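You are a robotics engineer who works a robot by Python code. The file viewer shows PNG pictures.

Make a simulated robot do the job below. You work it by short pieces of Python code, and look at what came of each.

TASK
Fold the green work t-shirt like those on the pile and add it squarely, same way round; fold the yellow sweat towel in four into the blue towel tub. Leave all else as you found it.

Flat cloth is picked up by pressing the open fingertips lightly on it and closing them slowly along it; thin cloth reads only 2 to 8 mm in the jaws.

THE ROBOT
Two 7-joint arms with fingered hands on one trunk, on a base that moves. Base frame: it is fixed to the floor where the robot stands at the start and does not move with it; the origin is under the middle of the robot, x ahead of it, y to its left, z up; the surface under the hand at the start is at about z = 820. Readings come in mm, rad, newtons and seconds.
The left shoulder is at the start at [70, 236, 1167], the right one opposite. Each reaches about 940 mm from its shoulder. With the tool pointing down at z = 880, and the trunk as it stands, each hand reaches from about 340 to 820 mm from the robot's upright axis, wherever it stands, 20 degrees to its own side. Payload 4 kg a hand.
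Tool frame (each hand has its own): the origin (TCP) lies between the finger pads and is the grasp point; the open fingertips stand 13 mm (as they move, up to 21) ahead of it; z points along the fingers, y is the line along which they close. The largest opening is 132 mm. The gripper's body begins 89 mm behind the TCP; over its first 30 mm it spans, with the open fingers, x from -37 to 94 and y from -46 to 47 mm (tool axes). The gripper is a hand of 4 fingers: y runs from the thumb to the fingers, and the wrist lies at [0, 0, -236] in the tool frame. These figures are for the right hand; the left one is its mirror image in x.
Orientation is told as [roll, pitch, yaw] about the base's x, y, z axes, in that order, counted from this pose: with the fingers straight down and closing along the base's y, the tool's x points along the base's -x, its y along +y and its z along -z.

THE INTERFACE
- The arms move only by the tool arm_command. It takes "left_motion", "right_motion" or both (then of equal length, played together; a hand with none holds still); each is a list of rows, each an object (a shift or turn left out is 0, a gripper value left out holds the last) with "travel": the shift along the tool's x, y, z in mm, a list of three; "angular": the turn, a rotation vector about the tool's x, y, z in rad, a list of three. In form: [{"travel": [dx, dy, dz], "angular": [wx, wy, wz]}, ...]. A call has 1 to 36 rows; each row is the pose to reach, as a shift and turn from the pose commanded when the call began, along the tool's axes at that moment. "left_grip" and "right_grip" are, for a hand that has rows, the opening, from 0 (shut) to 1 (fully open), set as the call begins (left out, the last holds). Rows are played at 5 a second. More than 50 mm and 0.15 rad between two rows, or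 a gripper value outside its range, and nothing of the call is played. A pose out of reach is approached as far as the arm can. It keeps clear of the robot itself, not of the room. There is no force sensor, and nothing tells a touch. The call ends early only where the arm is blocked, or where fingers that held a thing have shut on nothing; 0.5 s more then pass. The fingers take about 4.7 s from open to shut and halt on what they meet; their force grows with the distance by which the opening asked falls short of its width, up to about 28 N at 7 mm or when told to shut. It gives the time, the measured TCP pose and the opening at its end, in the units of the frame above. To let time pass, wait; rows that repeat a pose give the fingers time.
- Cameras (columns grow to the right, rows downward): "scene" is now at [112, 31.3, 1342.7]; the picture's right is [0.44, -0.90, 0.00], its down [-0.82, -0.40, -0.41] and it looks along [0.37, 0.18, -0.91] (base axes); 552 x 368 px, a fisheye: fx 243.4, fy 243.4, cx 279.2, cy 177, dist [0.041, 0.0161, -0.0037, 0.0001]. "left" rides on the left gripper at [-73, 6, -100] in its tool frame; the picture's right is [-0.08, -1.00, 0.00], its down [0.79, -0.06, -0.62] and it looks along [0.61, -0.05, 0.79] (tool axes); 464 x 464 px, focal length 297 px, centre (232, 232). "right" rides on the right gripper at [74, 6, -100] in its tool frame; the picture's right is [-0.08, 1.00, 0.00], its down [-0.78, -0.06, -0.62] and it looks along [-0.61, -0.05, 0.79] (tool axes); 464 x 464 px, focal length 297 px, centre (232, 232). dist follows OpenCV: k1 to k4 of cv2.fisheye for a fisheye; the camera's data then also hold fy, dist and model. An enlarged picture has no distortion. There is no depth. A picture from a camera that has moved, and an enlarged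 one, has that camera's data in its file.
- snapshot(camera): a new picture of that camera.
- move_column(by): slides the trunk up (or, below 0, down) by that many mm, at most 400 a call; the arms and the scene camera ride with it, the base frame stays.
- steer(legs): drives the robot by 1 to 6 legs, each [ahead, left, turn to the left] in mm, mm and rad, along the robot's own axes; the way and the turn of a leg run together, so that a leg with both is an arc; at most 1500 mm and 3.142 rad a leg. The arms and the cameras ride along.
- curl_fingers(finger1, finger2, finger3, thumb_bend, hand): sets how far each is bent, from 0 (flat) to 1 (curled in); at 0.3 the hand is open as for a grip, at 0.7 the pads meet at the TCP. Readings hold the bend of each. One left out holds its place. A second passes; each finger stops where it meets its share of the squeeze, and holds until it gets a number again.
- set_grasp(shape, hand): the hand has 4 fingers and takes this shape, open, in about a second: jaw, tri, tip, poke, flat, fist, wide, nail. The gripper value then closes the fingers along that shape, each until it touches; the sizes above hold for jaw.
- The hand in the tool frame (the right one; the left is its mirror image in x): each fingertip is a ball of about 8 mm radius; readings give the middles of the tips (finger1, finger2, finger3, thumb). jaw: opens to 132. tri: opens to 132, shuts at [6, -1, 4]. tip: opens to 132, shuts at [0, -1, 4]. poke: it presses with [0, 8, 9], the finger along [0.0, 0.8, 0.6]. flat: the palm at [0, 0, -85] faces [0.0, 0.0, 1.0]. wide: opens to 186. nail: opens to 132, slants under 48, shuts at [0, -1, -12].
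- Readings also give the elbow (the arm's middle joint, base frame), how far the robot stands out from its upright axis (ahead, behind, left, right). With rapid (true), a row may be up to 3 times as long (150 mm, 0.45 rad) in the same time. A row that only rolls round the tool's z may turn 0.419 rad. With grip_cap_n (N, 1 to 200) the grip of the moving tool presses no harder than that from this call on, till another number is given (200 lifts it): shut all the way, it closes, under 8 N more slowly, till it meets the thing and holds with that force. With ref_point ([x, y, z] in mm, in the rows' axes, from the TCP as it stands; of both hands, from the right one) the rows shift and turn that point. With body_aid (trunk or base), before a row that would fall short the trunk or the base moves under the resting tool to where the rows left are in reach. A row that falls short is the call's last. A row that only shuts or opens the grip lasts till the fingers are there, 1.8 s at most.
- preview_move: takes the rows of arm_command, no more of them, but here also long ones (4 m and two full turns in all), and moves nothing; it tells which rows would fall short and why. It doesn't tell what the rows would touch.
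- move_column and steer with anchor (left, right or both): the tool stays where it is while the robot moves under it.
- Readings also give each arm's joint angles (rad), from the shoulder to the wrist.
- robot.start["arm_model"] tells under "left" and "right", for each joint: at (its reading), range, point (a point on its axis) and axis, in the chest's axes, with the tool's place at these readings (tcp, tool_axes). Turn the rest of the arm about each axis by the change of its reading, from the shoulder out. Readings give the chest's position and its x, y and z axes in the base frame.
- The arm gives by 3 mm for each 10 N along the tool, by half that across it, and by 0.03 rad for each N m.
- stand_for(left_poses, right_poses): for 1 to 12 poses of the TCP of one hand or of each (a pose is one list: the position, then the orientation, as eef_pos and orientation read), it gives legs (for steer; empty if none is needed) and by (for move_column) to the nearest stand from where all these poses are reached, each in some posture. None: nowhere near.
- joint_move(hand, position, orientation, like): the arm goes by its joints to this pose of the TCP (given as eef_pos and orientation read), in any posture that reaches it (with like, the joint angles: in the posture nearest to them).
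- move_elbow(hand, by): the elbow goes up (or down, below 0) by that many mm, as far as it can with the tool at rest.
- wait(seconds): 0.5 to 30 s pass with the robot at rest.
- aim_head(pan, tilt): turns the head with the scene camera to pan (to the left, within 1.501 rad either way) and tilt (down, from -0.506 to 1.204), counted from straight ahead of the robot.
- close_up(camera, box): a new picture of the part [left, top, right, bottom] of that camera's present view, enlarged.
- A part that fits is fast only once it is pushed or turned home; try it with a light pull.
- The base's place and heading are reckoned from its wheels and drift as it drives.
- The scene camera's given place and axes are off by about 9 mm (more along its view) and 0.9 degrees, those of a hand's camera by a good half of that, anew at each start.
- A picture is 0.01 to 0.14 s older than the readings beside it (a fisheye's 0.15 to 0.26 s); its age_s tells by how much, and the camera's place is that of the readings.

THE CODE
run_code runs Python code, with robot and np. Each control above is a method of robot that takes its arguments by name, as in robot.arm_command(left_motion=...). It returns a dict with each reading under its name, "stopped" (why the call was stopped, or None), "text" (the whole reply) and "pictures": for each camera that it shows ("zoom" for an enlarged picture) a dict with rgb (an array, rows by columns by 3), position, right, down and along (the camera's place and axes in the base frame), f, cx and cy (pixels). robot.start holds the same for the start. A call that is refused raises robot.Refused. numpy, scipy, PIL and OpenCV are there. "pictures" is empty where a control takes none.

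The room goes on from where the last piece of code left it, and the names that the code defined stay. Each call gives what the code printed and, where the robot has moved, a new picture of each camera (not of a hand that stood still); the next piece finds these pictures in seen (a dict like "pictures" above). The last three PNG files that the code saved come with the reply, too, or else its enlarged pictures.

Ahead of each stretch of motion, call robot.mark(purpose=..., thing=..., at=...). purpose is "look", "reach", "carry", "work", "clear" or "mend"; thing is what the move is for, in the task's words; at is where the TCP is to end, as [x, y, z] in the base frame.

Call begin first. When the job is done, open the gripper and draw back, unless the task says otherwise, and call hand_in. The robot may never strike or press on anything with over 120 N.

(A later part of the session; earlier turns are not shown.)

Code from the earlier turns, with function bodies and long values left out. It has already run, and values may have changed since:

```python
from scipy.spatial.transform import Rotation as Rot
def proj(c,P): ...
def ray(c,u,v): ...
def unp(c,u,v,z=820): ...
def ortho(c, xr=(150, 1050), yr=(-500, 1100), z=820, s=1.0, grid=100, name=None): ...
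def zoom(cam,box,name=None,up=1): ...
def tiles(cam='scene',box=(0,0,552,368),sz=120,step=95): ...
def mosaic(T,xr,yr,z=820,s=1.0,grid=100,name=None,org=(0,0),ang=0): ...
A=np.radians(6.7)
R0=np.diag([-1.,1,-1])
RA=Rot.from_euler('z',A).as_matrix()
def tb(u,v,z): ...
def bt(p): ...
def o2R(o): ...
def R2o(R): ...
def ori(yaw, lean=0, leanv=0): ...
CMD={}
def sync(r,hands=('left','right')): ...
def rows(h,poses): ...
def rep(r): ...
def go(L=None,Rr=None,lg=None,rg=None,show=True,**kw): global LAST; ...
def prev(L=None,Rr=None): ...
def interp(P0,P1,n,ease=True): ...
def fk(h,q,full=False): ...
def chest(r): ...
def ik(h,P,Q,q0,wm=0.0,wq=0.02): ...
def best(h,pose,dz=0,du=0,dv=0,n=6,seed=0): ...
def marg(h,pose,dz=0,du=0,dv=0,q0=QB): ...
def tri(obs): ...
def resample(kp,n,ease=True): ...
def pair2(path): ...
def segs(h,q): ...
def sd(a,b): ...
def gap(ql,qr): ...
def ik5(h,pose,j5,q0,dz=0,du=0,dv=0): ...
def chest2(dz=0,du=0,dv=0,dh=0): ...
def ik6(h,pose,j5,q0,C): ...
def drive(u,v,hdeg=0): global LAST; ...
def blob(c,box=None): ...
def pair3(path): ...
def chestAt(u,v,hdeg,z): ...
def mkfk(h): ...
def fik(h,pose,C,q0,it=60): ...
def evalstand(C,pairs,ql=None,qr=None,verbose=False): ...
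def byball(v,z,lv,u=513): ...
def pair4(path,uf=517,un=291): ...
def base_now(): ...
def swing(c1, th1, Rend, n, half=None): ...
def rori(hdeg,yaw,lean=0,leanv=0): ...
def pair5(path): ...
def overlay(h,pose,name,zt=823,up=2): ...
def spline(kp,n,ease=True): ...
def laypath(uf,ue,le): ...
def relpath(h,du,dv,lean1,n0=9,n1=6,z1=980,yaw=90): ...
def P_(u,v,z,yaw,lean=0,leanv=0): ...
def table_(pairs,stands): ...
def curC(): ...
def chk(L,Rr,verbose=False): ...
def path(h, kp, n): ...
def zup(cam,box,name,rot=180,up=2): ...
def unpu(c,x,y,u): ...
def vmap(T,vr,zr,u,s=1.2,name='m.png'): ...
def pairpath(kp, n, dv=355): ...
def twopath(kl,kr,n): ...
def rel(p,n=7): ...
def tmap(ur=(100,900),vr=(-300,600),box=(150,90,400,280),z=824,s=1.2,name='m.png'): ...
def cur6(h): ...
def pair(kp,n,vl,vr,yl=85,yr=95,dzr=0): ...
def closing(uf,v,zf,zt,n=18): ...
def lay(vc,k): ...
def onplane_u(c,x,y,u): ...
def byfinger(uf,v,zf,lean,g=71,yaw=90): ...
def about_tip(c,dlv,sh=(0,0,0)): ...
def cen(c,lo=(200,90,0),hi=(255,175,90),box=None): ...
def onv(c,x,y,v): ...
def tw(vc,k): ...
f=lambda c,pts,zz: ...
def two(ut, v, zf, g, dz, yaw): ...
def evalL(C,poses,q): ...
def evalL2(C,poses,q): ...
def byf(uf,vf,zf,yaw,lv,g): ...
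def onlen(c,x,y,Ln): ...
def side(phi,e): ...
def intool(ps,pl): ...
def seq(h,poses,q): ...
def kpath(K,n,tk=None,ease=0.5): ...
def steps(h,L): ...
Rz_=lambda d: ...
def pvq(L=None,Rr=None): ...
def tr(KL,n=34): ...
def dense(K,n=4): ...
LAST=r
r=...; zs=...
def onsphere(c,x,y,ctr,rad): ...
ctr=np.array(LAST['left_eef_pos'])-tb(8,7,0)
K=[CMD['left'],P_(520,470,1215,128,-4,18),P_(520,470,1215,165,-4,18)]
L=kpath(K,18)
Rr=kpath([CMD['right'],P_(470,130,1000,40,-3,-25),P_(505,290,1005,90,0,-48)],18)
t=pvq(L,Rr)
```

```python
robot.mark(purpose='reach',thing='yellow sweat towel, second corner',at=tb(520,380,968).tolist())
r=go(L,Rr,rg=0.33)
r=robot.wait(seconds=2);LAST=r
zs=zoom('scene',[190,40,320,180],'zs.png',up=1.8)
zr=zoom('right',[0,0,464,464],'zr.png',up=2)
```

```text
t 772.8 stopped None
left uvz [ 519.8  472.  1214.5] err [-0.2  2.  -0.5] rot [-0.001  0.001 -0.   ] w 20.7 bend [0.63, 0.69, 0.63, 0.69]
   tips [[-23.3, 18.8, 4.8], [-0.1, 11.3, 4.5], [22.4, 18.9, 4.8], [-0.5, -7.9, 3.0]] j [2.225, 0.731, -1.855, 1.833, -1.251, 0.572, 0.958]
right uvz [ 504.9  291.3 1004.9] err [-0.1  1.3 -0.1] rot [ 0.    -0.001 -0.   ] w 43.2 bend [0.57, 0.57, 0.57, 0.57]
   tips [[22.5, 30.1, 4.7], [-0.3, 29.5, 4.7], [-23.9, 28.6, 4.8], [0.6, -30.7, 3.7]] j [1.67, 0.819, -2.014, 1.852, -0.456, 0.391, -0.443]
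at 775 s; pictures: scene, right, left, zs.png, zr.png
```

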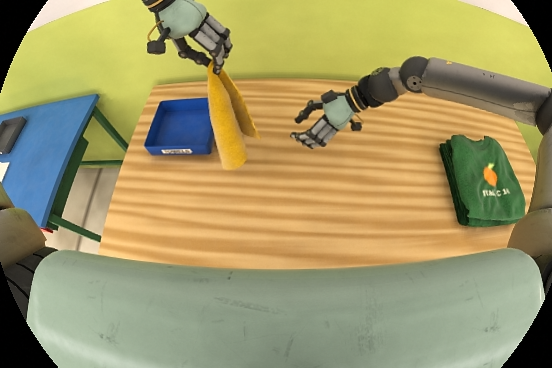

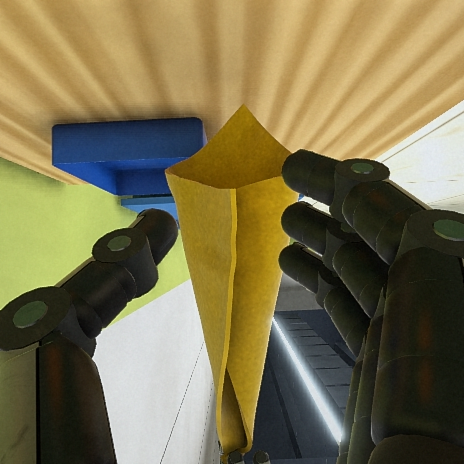

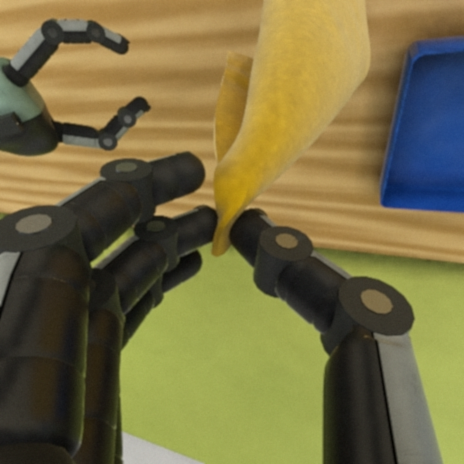

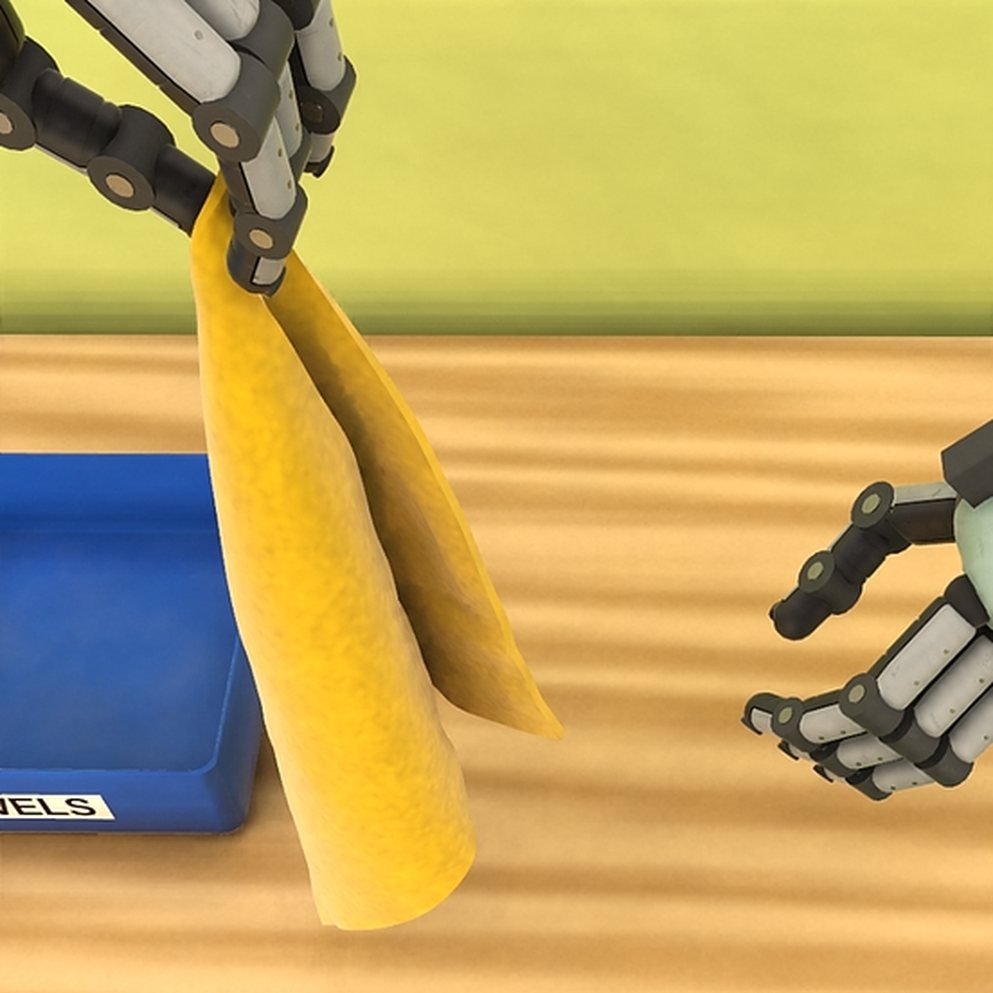

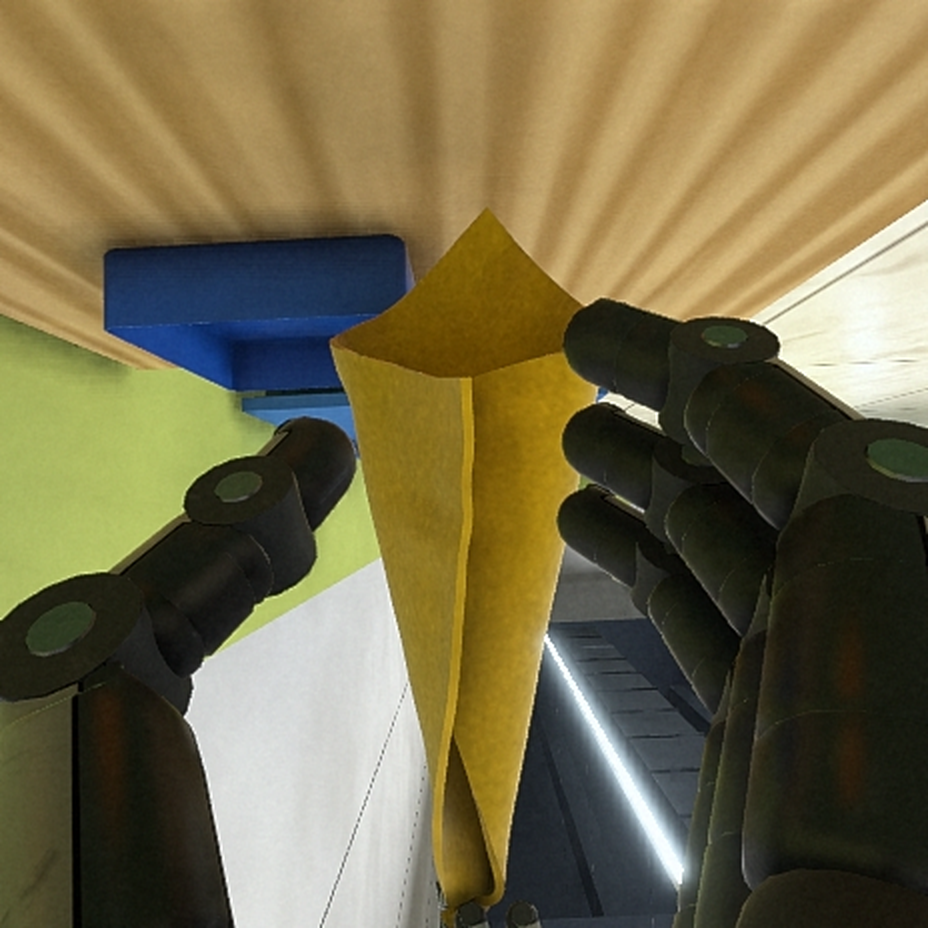

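```python
p=np.array(LAST['right_eef_pos']);R=o2R(LAST['right_orientation'])
th=p+R@np.array(LAST['right_fingertips'][3]);print(bt(th).round(1),proj(zs,th)*1.8)
d=ray(zs,792/1.8,620/1.8);o=np.array(zs['position']);off=(th-o)-((th-o)@d)*d;print('off',bt(off).round(1))
zs_c=dict(zs);zs_c['position']=o+off
print('corner',tri([(zr,467/2,378/2),(zs_c,563/1.8,737/1.8)]))
zs2=zoom('scene',[235,110,275,150],'zs.png',up=1.5);zr2=zoom('right',[170,150,290,270],'zr.png',up=1.6)
zs2c=dict(zs2);zs2c['position']=o+off
```

```text
[ 535.4  293.4 1002.1] [767.92511586 603.38668498]
off [ 5.9 10.1  3.8]
corner (array([505.1, 391.7, 967.8]), [[2.1, -1.8], [-0.3, -2.8]])
at 775 s; pictures: zs.png, zr.png
```

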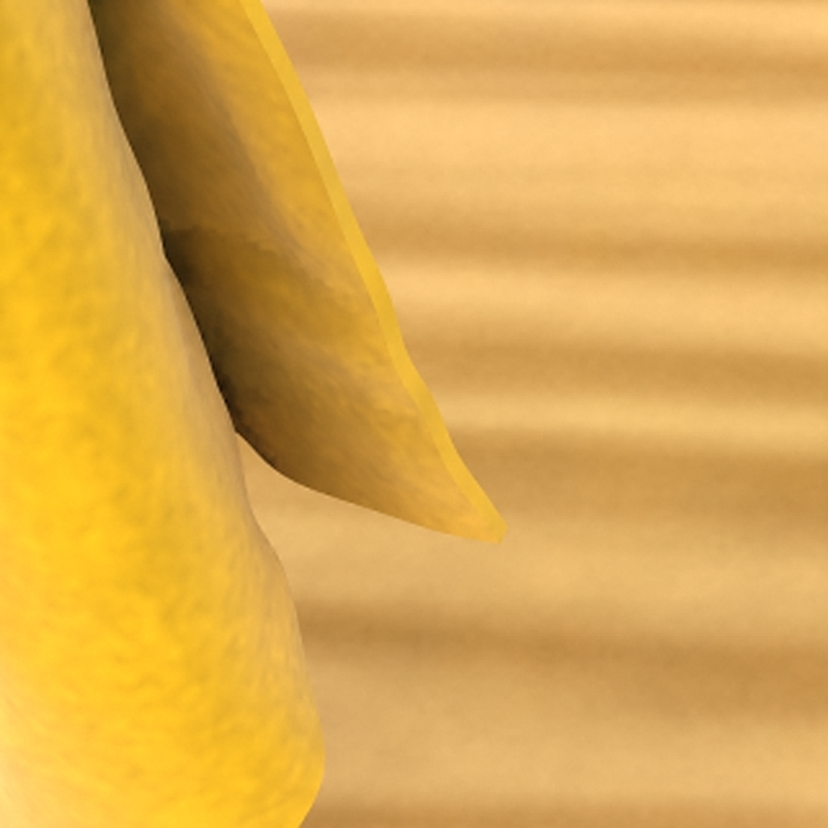

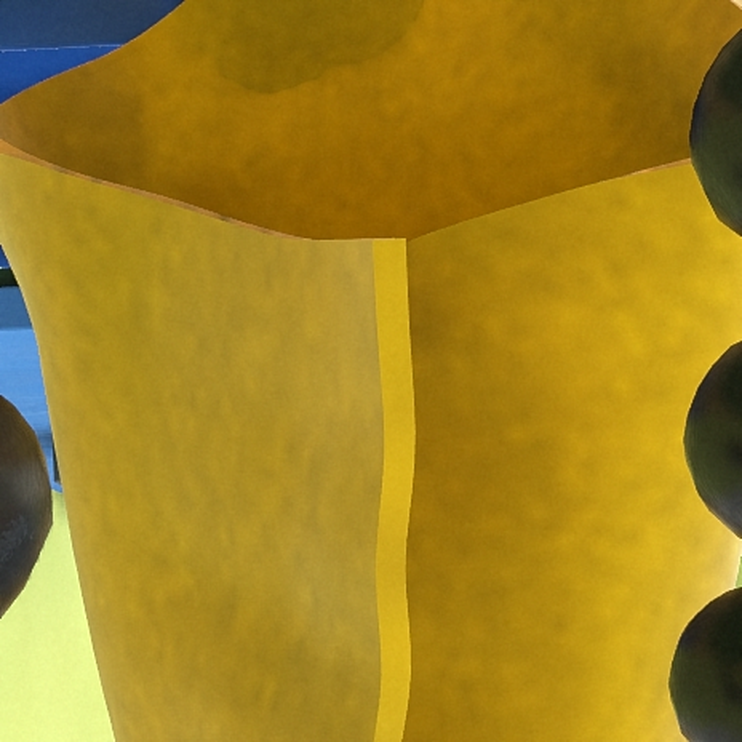

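```python
def oriaz(yaw,tilt,az):
    # wrist leans by tilt toward azimuth az (deg from +u, table frame)
    ax=np.array([-np.sin(np.radians(az)),np.cos(np.radians(az)),0])
    return RA@Rot.from_rotvec(ax*np.radians(tilt)).as_matrix()@Rz_(yaw)@R0
Rg=oriaz(70,48,-110);print((RA.T@Rg).round(2))
pg=tb(511,402,978)
Rr=kpath([CMD['right'],(pg-Rg[:,2]*45,Rg),(pg,Rg)],13,[0,0.58,1])
t=pvq(None,Rr);print(t,steps('right',Rr),chk([CMD['left']]*13,Rr))
if 'every row' in t:
    r=go(None,Rr,rg=0.24)
    zs=zoom('scene',[225,100,295,170],'zs.png',up=1.7)
    zr=zoom('right',[110,110,350,350],'zr.png',up=2)
```

```text
[[-0.23 -0.94  0.25]
 [-0.63  0.34  0.7 ]
 [-0.74  0.   -0.67]]
every row is in reach (np.float64(12.5), 0.061) (np.float64(3.9549850351326277e-13), np.float64(0.43676404295369853), 270)
t 778.6 stopped None
left uvz [ 520.   472.2 1214.7] err [ 0.   2.2 -0.3] rot [-0.001  0.001 -0.   ] w 20.7 bend [0.63, 0.69, 0.63, 0.69]
   tips [[-23.3, 18.8, 4.8], [-0.1, 11.3, 4.5], [22.4, 18.9, 4.8], [-0.5, -7.9, 3.0]] j [2.224, 0.731, -1.857, 1.833, -1.251, 0.571, 0.958]
right uvz [510.7 402.8 978.6] err [-0.3  0.8  0.6] rot [-0.006 -0.004 -0.001] w 32.1 bend [0.6, 0.61, 0.61, 0.6]
   tips [[22.0, 23.5, 4.4], [-0.1, 23.3, 5.0], [-22.5, 23.2, 5.2], [0.4, -25.3, 3.7]] j [1.52, 0.599, -1.929, 1.937, -0.372, -0.176, -0.089]
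at 779 s; pictures: scene, right, zs.png, zr.png
```

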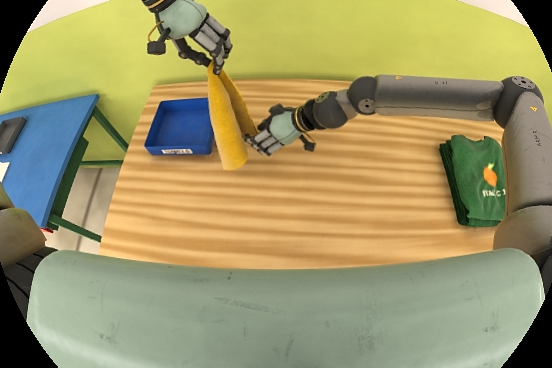

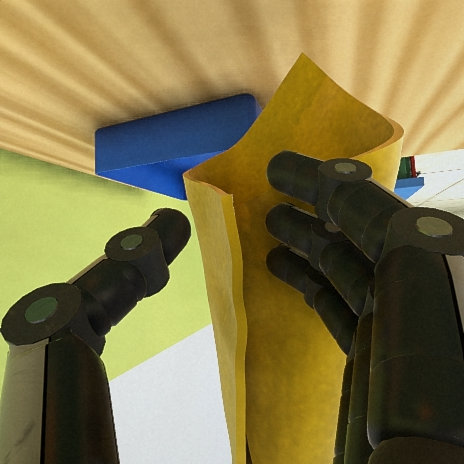

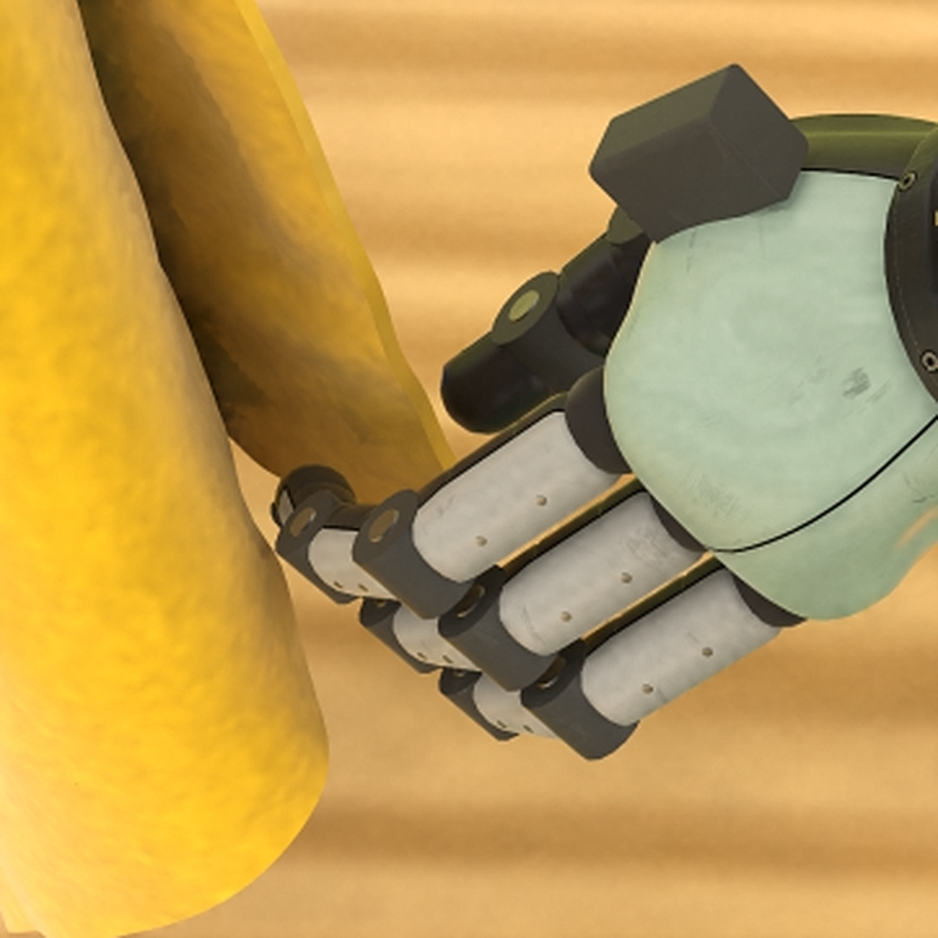

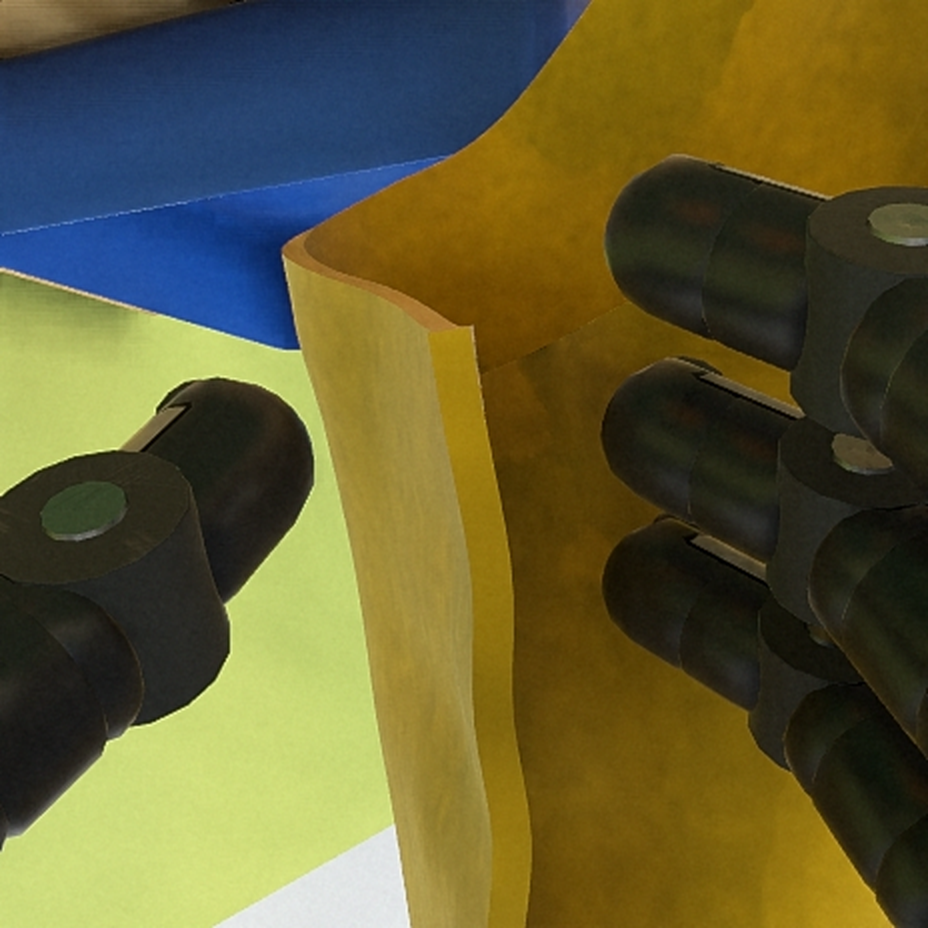

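```python
r=robot.curl_fingers(finger2=0.76,thumb_bend=0.75,finger1=0.62,finger3=0.62,hand='right');LAST=r;print(r['right_fingertips'],r['right_bend'])
zr=zoom('right',[110,110,350,350],'zr.png',up=2)
KL=[CMD['left'],P_(500,478,1212,140,-4,17),P_(450,478,1185,110,-3,15),P_(410,470,1135,90,0,12)]
KR=[CMD['right'],(tb(490,330,1025),oriaz(78,40,-102)),P_(445,255,1095,86,-2,-24),P_(410,224,1135,90,0,-12)]
L=kpath(KL,24);Rr=kpath(KR,24)
print([int(np.linalg.norm(a[0]-b[0])) for a,b in zip(L,Rr)])
print(steps('left',L),steps('right',Rr),chk(L,Rr));t=pvq(L,Rr);print(t)
```

```text
[[23.9, 20.8, 4.8], [-0.1, 8.3, 2.7], [-22.8, 21.9, 5.3], [-0.1, -9.1, 2.9]] [0.62, 0.7, 0.62, 0.7]
[245, 244, 243, 242, 241, 240, 239, 238, 238, 238, 237, 237, 237, 238, 240, 241, 242, 243, 244, 245, 245, 246, 246, 246]
(np.float64(10.3), 0.086) (np.float64(19.5), 0.052) (np.float64(1.3540324177522704e-12), np.float64(0.2650593971359081), 271)
every row is in reach
at 781 s; pictures: scene, right, zr.png
```

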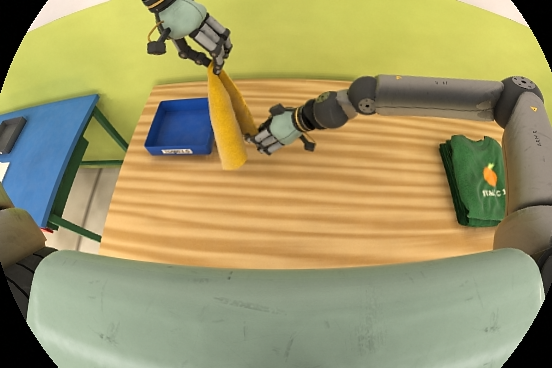

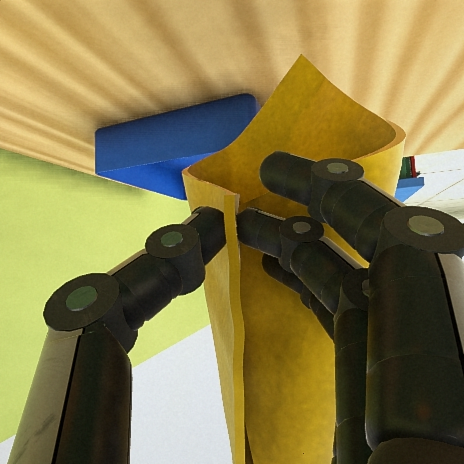

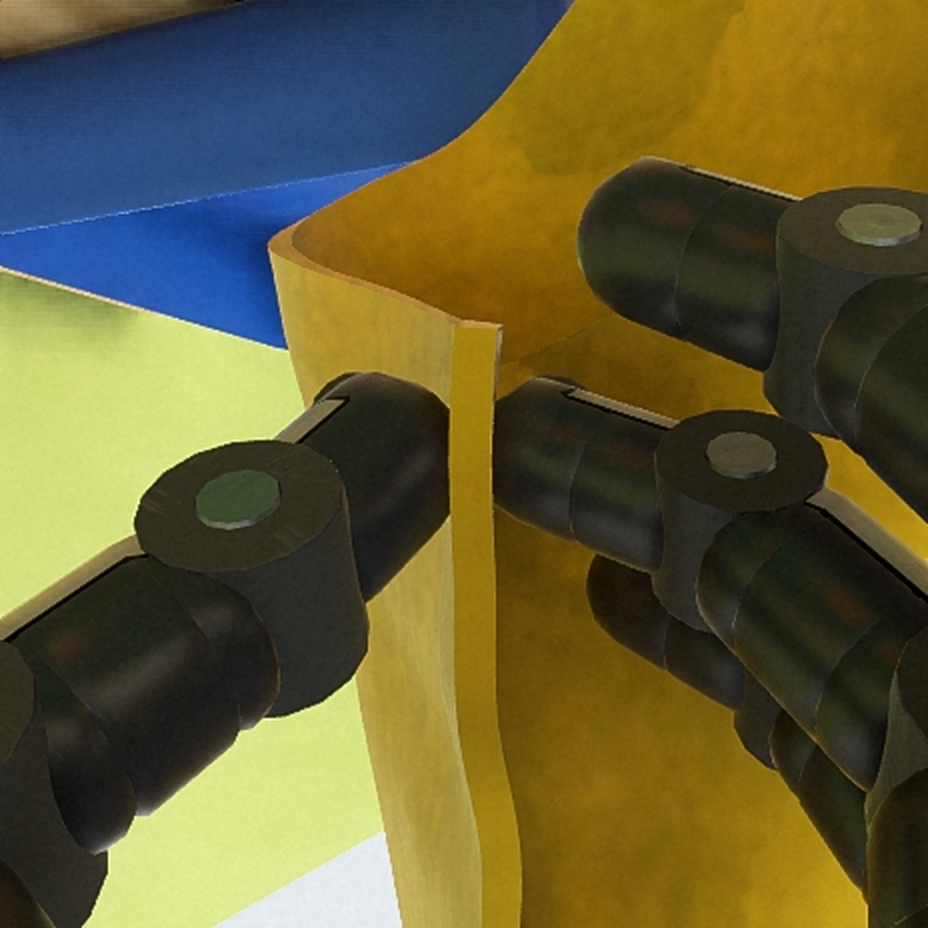

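```python
robot.mark(purpose='work',thing='yellow sweat towel (spread it by two corners)',at=L[-1][0].tolist())
r=go(L,Rr)
zs=zoom('scene',[200,70,360,200],'zs.png',up=1.8)
```

```text
t 786.3 stopped None
left uvz [ 410.   471.4 1134.4] err [-0.   1.4 -0.6] rot [-0.004  0.002 -0.002] w 20.7 bend [0.63, 0.69, 0.63, 0.69]
   tips [[-23.3, 18.8, 4.8], [-0.1, 11.3, 4.5], [22.4, 18.9, 4.8], [-0.5, -7.9, 3.0]] j [2.25, 0.789, -1.953, 2.248, -1.134, 0.454, -0.038]
right uvz [ 409.4  224.6 1135.4] err [-0.6  0.6  0.4] rot [-0.    -0.004 -0.003] w 22.8 bend [0.62, 0.7, 0.62, 0.7]
   tips [[23.9, 20.8, 4.8], [-0.2, 10.2, 2.4], [-22.8, 21.9, 5.3], [-0.1, -9.1, 2.9]] j [2.22, 0.714, -1.92, 2.211, -1.124, 0.452, -0.031]
at 786 s; pictures: scene, right, left, zs.png
```

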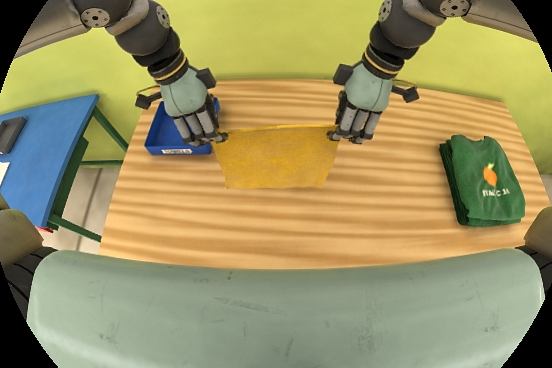

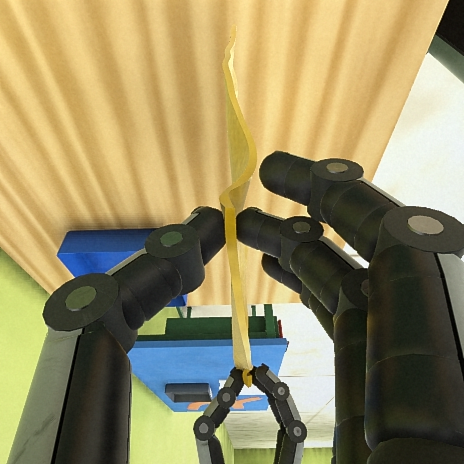

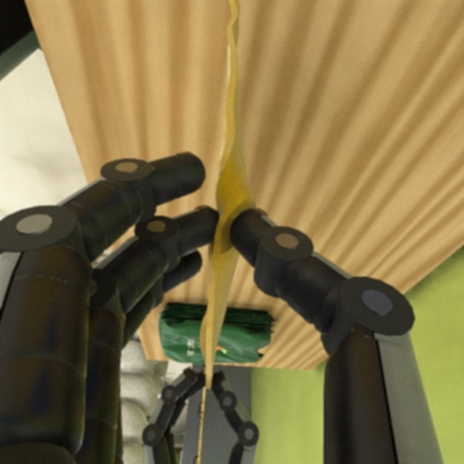

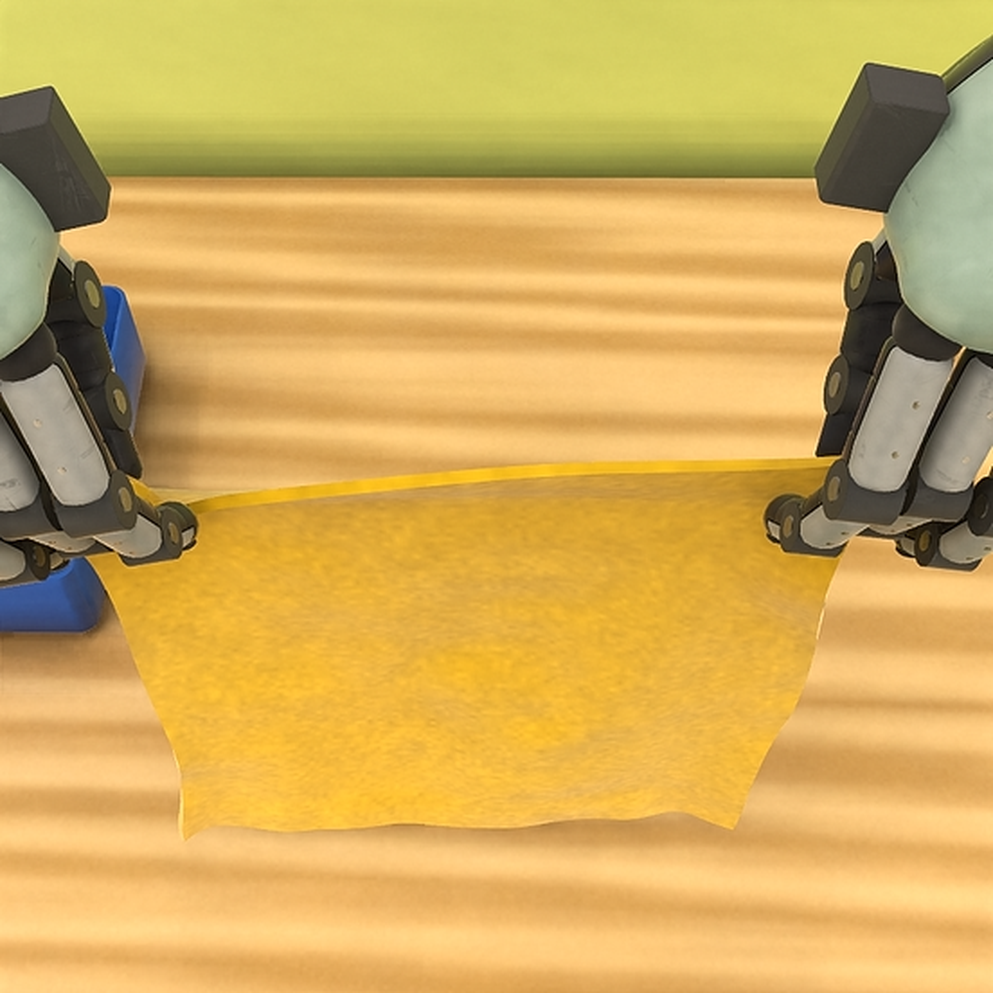

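```python
KL=[CMD['left'],P_(398,470,1108,90,0,12),P_(462,470,1055,90,-3,11),P_(558,470,970,90,-6,10),P_(640,470,885,90,-10,8)]
KR=[CMD['right'],P_(398,223,1108,90,0,-12),P_(462,223,1055,90,-3,-11),P_(558,223,970,90,-6,-10),P_(640,222,885,90,-10,-8)]
tk=[0,0.14,0.38,0.69,1]
L=kpath(KL,25,tk);Rr=kpath(KR,25,tk)
print(steps('left',L),chk(L,Rr));t=pvq(L,Rr);print(t)
if 'every row' in t:
    robot.mark(purpose='work',thing='yellow sweat towel (lay it out for the first fold)',at=L[-1][0].tolist())
    r=go(L,Rr)
    zs=zoom('scene',[205,85,355,215],'zs.png',up=1.7)
    mosaic([zs],(380,760),(150,560),z=823,s=2.2,grid=50,ang=A,name='m.png')
```

```text
(np.float64(21.3), 0.013) (np.float64(5.175702030786334e-13), np.float64(0.21680283953250168), 265)
every row is in reach
t 793.5 stopped None
left uvz [639.9 469.8 884. ] err [-0.1 -0.2 -1. ] rot [-0.007  0.001 -0.001] w 20.9 bend [0.63, 0.69, 0.63, 0.69]
   tips [[-23.3, 18.8, 4.8], [0.1, 10.9, 3.7], [22.4, 18.9, 4.8], [-0.5, -7.9, 3.0]] j [1.688, 0.389, -2.22, 1.375, -0.775, 0.134, -0.506]
right uvz [640.4 223.7 885.3] err [0.4 1.7 0.3] rot [-0.004  0.002  0.003] w 23.0 bend [0.62, 0.7, 0.62, 0.7]
   tips [[23.9, 20.8, 4.8], [-0.2, 10.2, 2.4], [-22.8, 21.9, 5.3], [-0.1, -9.1, 2.9]] j [1.674, 0.309, -2.201, 1.312, -0.796, 0.157, -0.525]
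at 794 s; pictures: scene, right, left, zs.png, m.png
```

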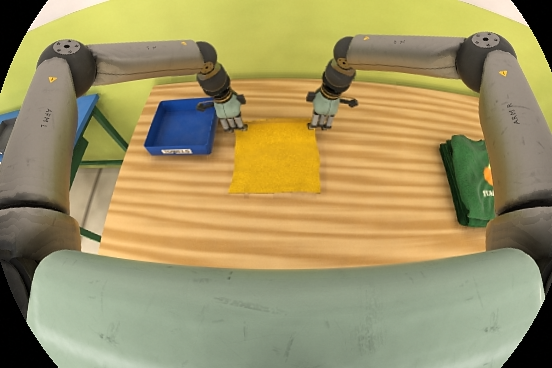

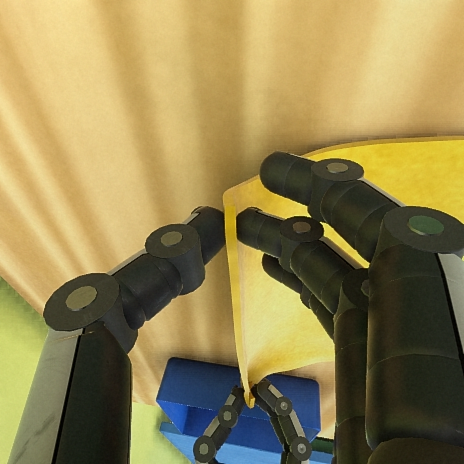

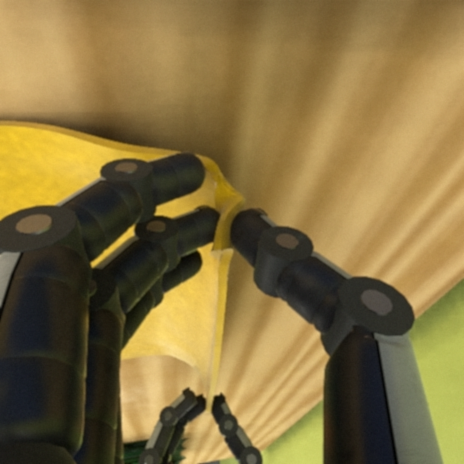

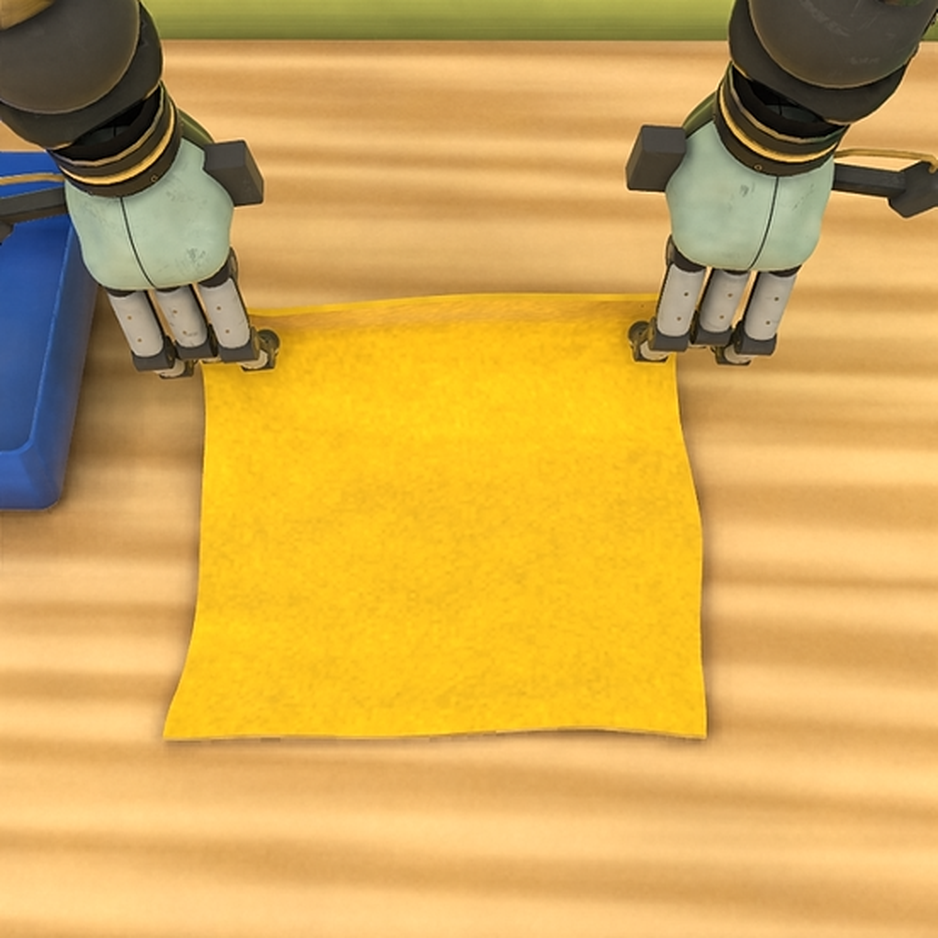

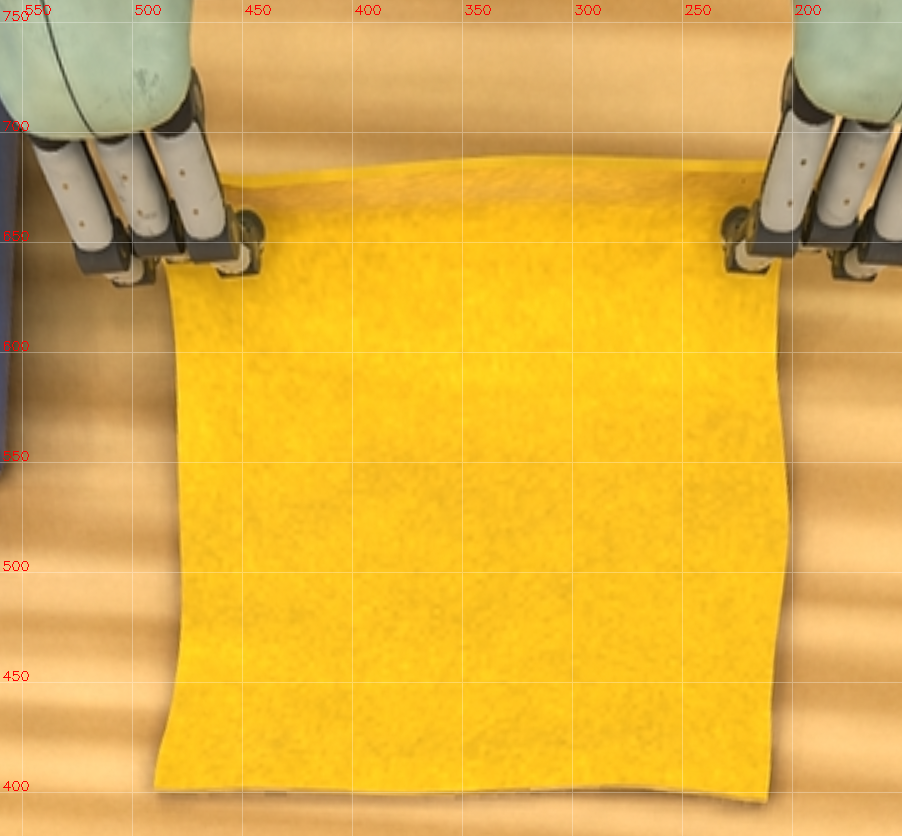

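```python
KL=[CMD['left'],P_(600,472,935,90,-15,8),P_(530,477,937,90,-24,7),P_(470,481,895,90,-32,6),P_(440,482,866,90,-35,5)]
KR=[CMD['right'],P_(599,224,935,90,-15,-8),P_(528,228,937,90,-24,-7),P_(468,232,895,90,-32,-6),P_(438,233,866,90,-35,-5)]
tk=[0,0.25,0.52,0.81,1]
L=kpath(KL,21,tk);Rr=kpath(KR,21,tk)
print(steps('left',L),chk(L,Rr));t=pvq(L,Rr);print(t)
if 'every row' in t:
    robot.mark(purpose='work',thing='yellow sweat towel (first fold)',at=L[-1][0].tolist())
    r=go(L,Rr)
    zs=zoom('scene',[215,125,335,215],'zs.png',up=1.7)
    mosaic([zs],(350,620),(150,560),z=826,s=2.4,grid=50,ang=A,name='m.png')
```

```text
(np.float64(16.4), 0.037) (np.float64(1.1069433323751145e-12), np.float64(0.26805005691467976), 259)
every row is in reach
t 798.4 stopped None
left uvz [439.5 482.9 866.4] err [-0.5  0.9  0.4] rot [-0.003  0.004  0.001] w 21.1 bend [0.63, 0.69, 0.63, 0.69]
   tips [[-23.3, 18.8, 4.8], [-0.2, 10.1, 4.0], [22.4, 18.9, 4.8], [-0.7, -9.2, 1.5]] j [1.45, 0.705, -2.187, 2.25, -0.73, -1.07, -0.368]
right uvz [437.5 233.6 866.4] err [-0.5  0.6  0.4] rot [-0.003  0.002  0.006] w 23.0 bend [0.62, 0.7, 0.62, 0.7]
   tips [[23.9, 20.8, 4.8], [-0.5, 8.6, 2.8], [-22.8, 21.9, 5.3], [-0.1, -9.1, 2.9]] j [1.513, 0.475, -2.224, 2.197, -0.874, -1.031, -0.11]
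at 798 s; pictures: scene, right, left, zs.png, m.png
```

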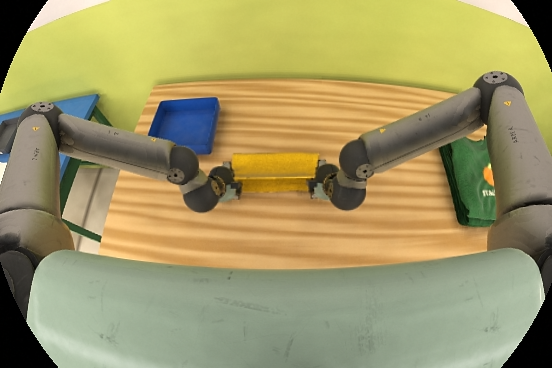

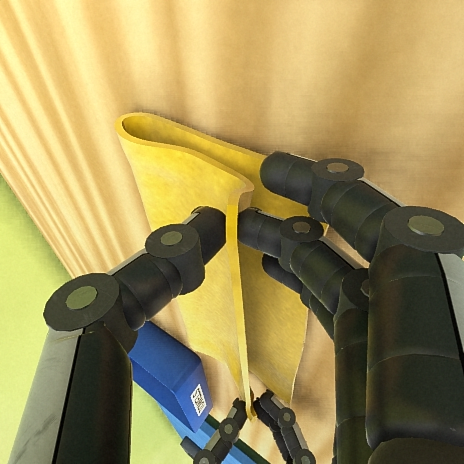

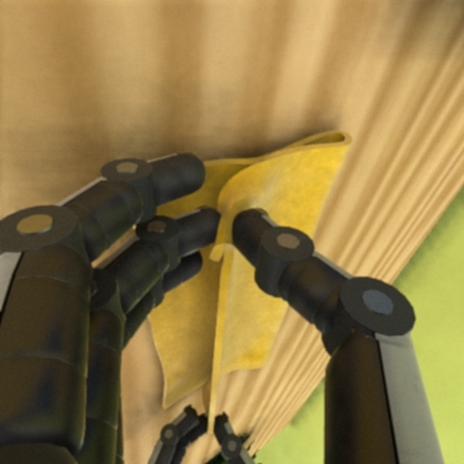

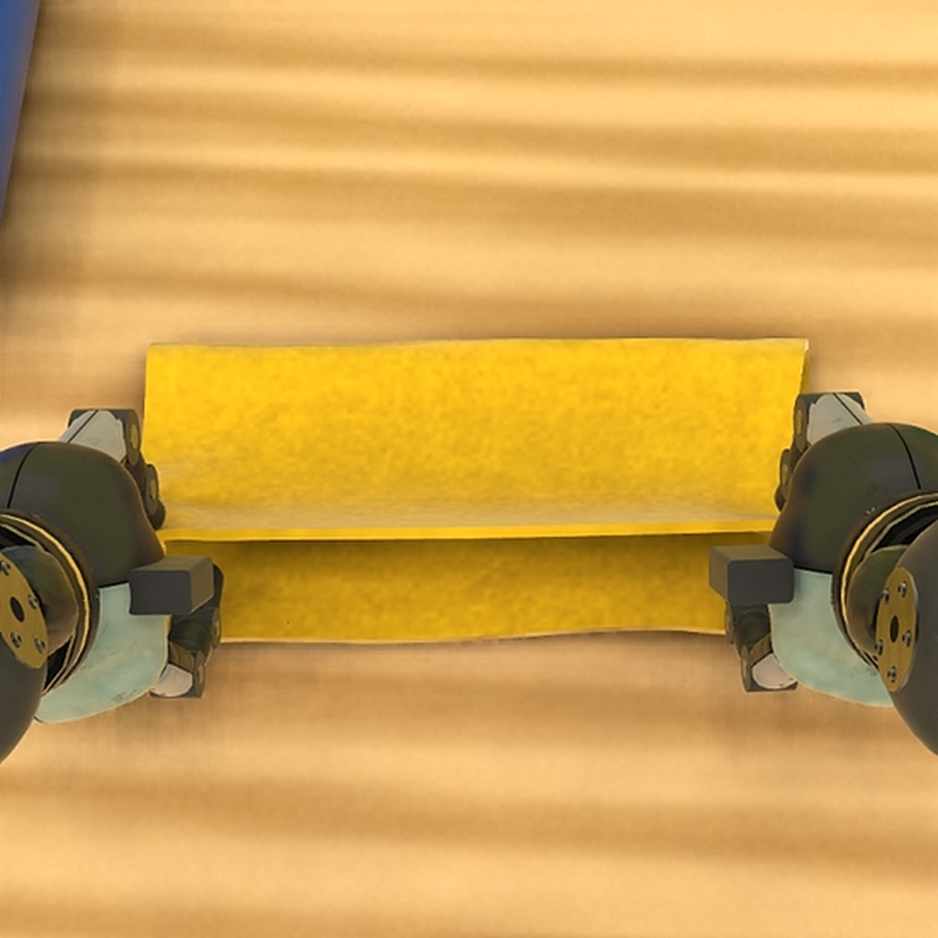

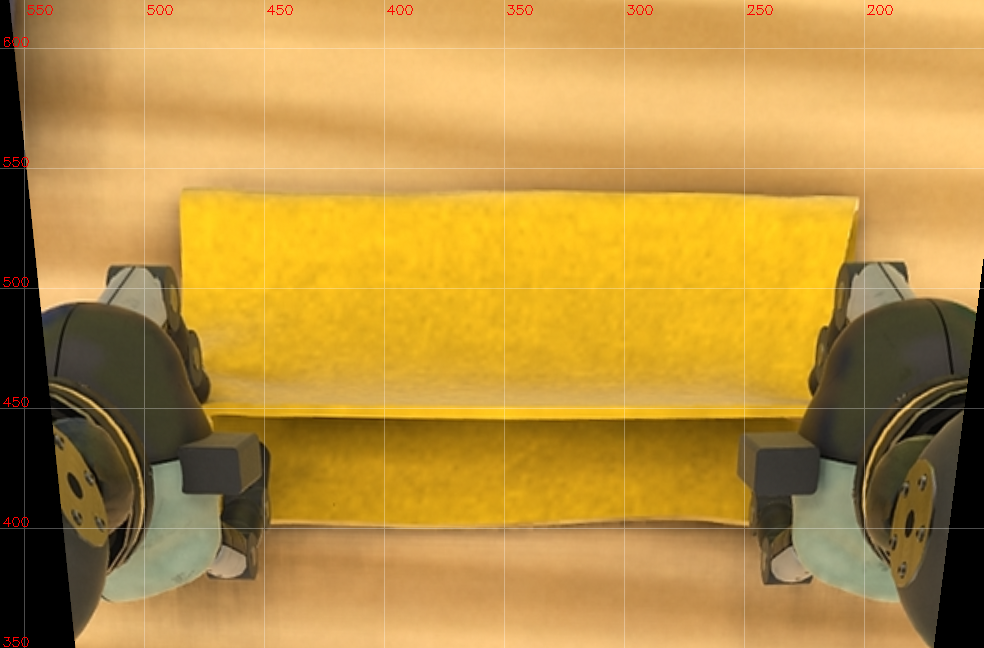

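```python
L=interp(CMD['left'],P_(427,483,853,90,-36,3),4);Rr=interp(CMD['right'],P_(425,234,853,90,-36,-3),4)
robot.mark(purpose='work',thing='yellow sweat towel (first fold)',at=L[-1][0].tolist())
r=go(L,Rr,show=False)
robot.mark(purpose='clear',thing='yellow sweat towel (first fold)',at=tb(385,490,900).tolist())
L=kpath([CMD['left'],P_(424,483,855,90,-36,3),P_(400,487,858,90,-35,3),P_(382,495,885,90,-28,5),P_(390,505,935,85,-16,6)],13,[0,0.3,0.55,0.78,1])
Rr=kpath([CMD['right'],P_(422,234,855,90,-36,-3),P_(398,230,858,90,-35,-3),P_(380,215,885,90,-28,-5),P_(390,175,935,88,-16,-8)],13,[0,0.3,0.55,0.78,1])
t=pvq(L,Rr);print(t)
if 'every row' in t:
    r=go(L,Rr,lg=0.2,rg=0.2)
    zs=zoom('scene',[215,125,335,215],'zs.png',up=1.7)
    mosaic([zs],(350,620),(150,560),z=827,s=2.4,grid=50,ang=A,name='m.png')
```

```text
every row is in reach
t 803.1 stopped None
left uvz [390.1 506.  934.6] err [ 0.1  1.  -0.4] rot [-0.005  0.001  0.001] w 26.4 bend [0.62, 0.62, 0.62, 0.62]
   tips [[-23.3, 21.1, 4.4], [0.1, 21.0, 5.2], [22.7, 21.1, 4.7], [-0.4, -22.5, 3.0]] j [1.585, 0.852, -1.92, 2.412, -1.199, -0.518, -0.171]
right uvz [390.2 174.9 936.1] err [ 0.2 -0.1  1.1] rot [ 0.001 -0.004 -0.002] w 26.2 bend [0.62, 0.62, 0.62, 0.62]
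   tips [[23.9, 20.8, 4.8], [-0.2, 21.6, 5.4], [-22.8, 21.1, 4.4], [0.4, -23.1, 2.9]] j [1.677, 0.843, -2.03, 2.395, -1.066, -0.489, -0.143]
at 803 s; pictures: scene, right, left, zs.png, m.png
```

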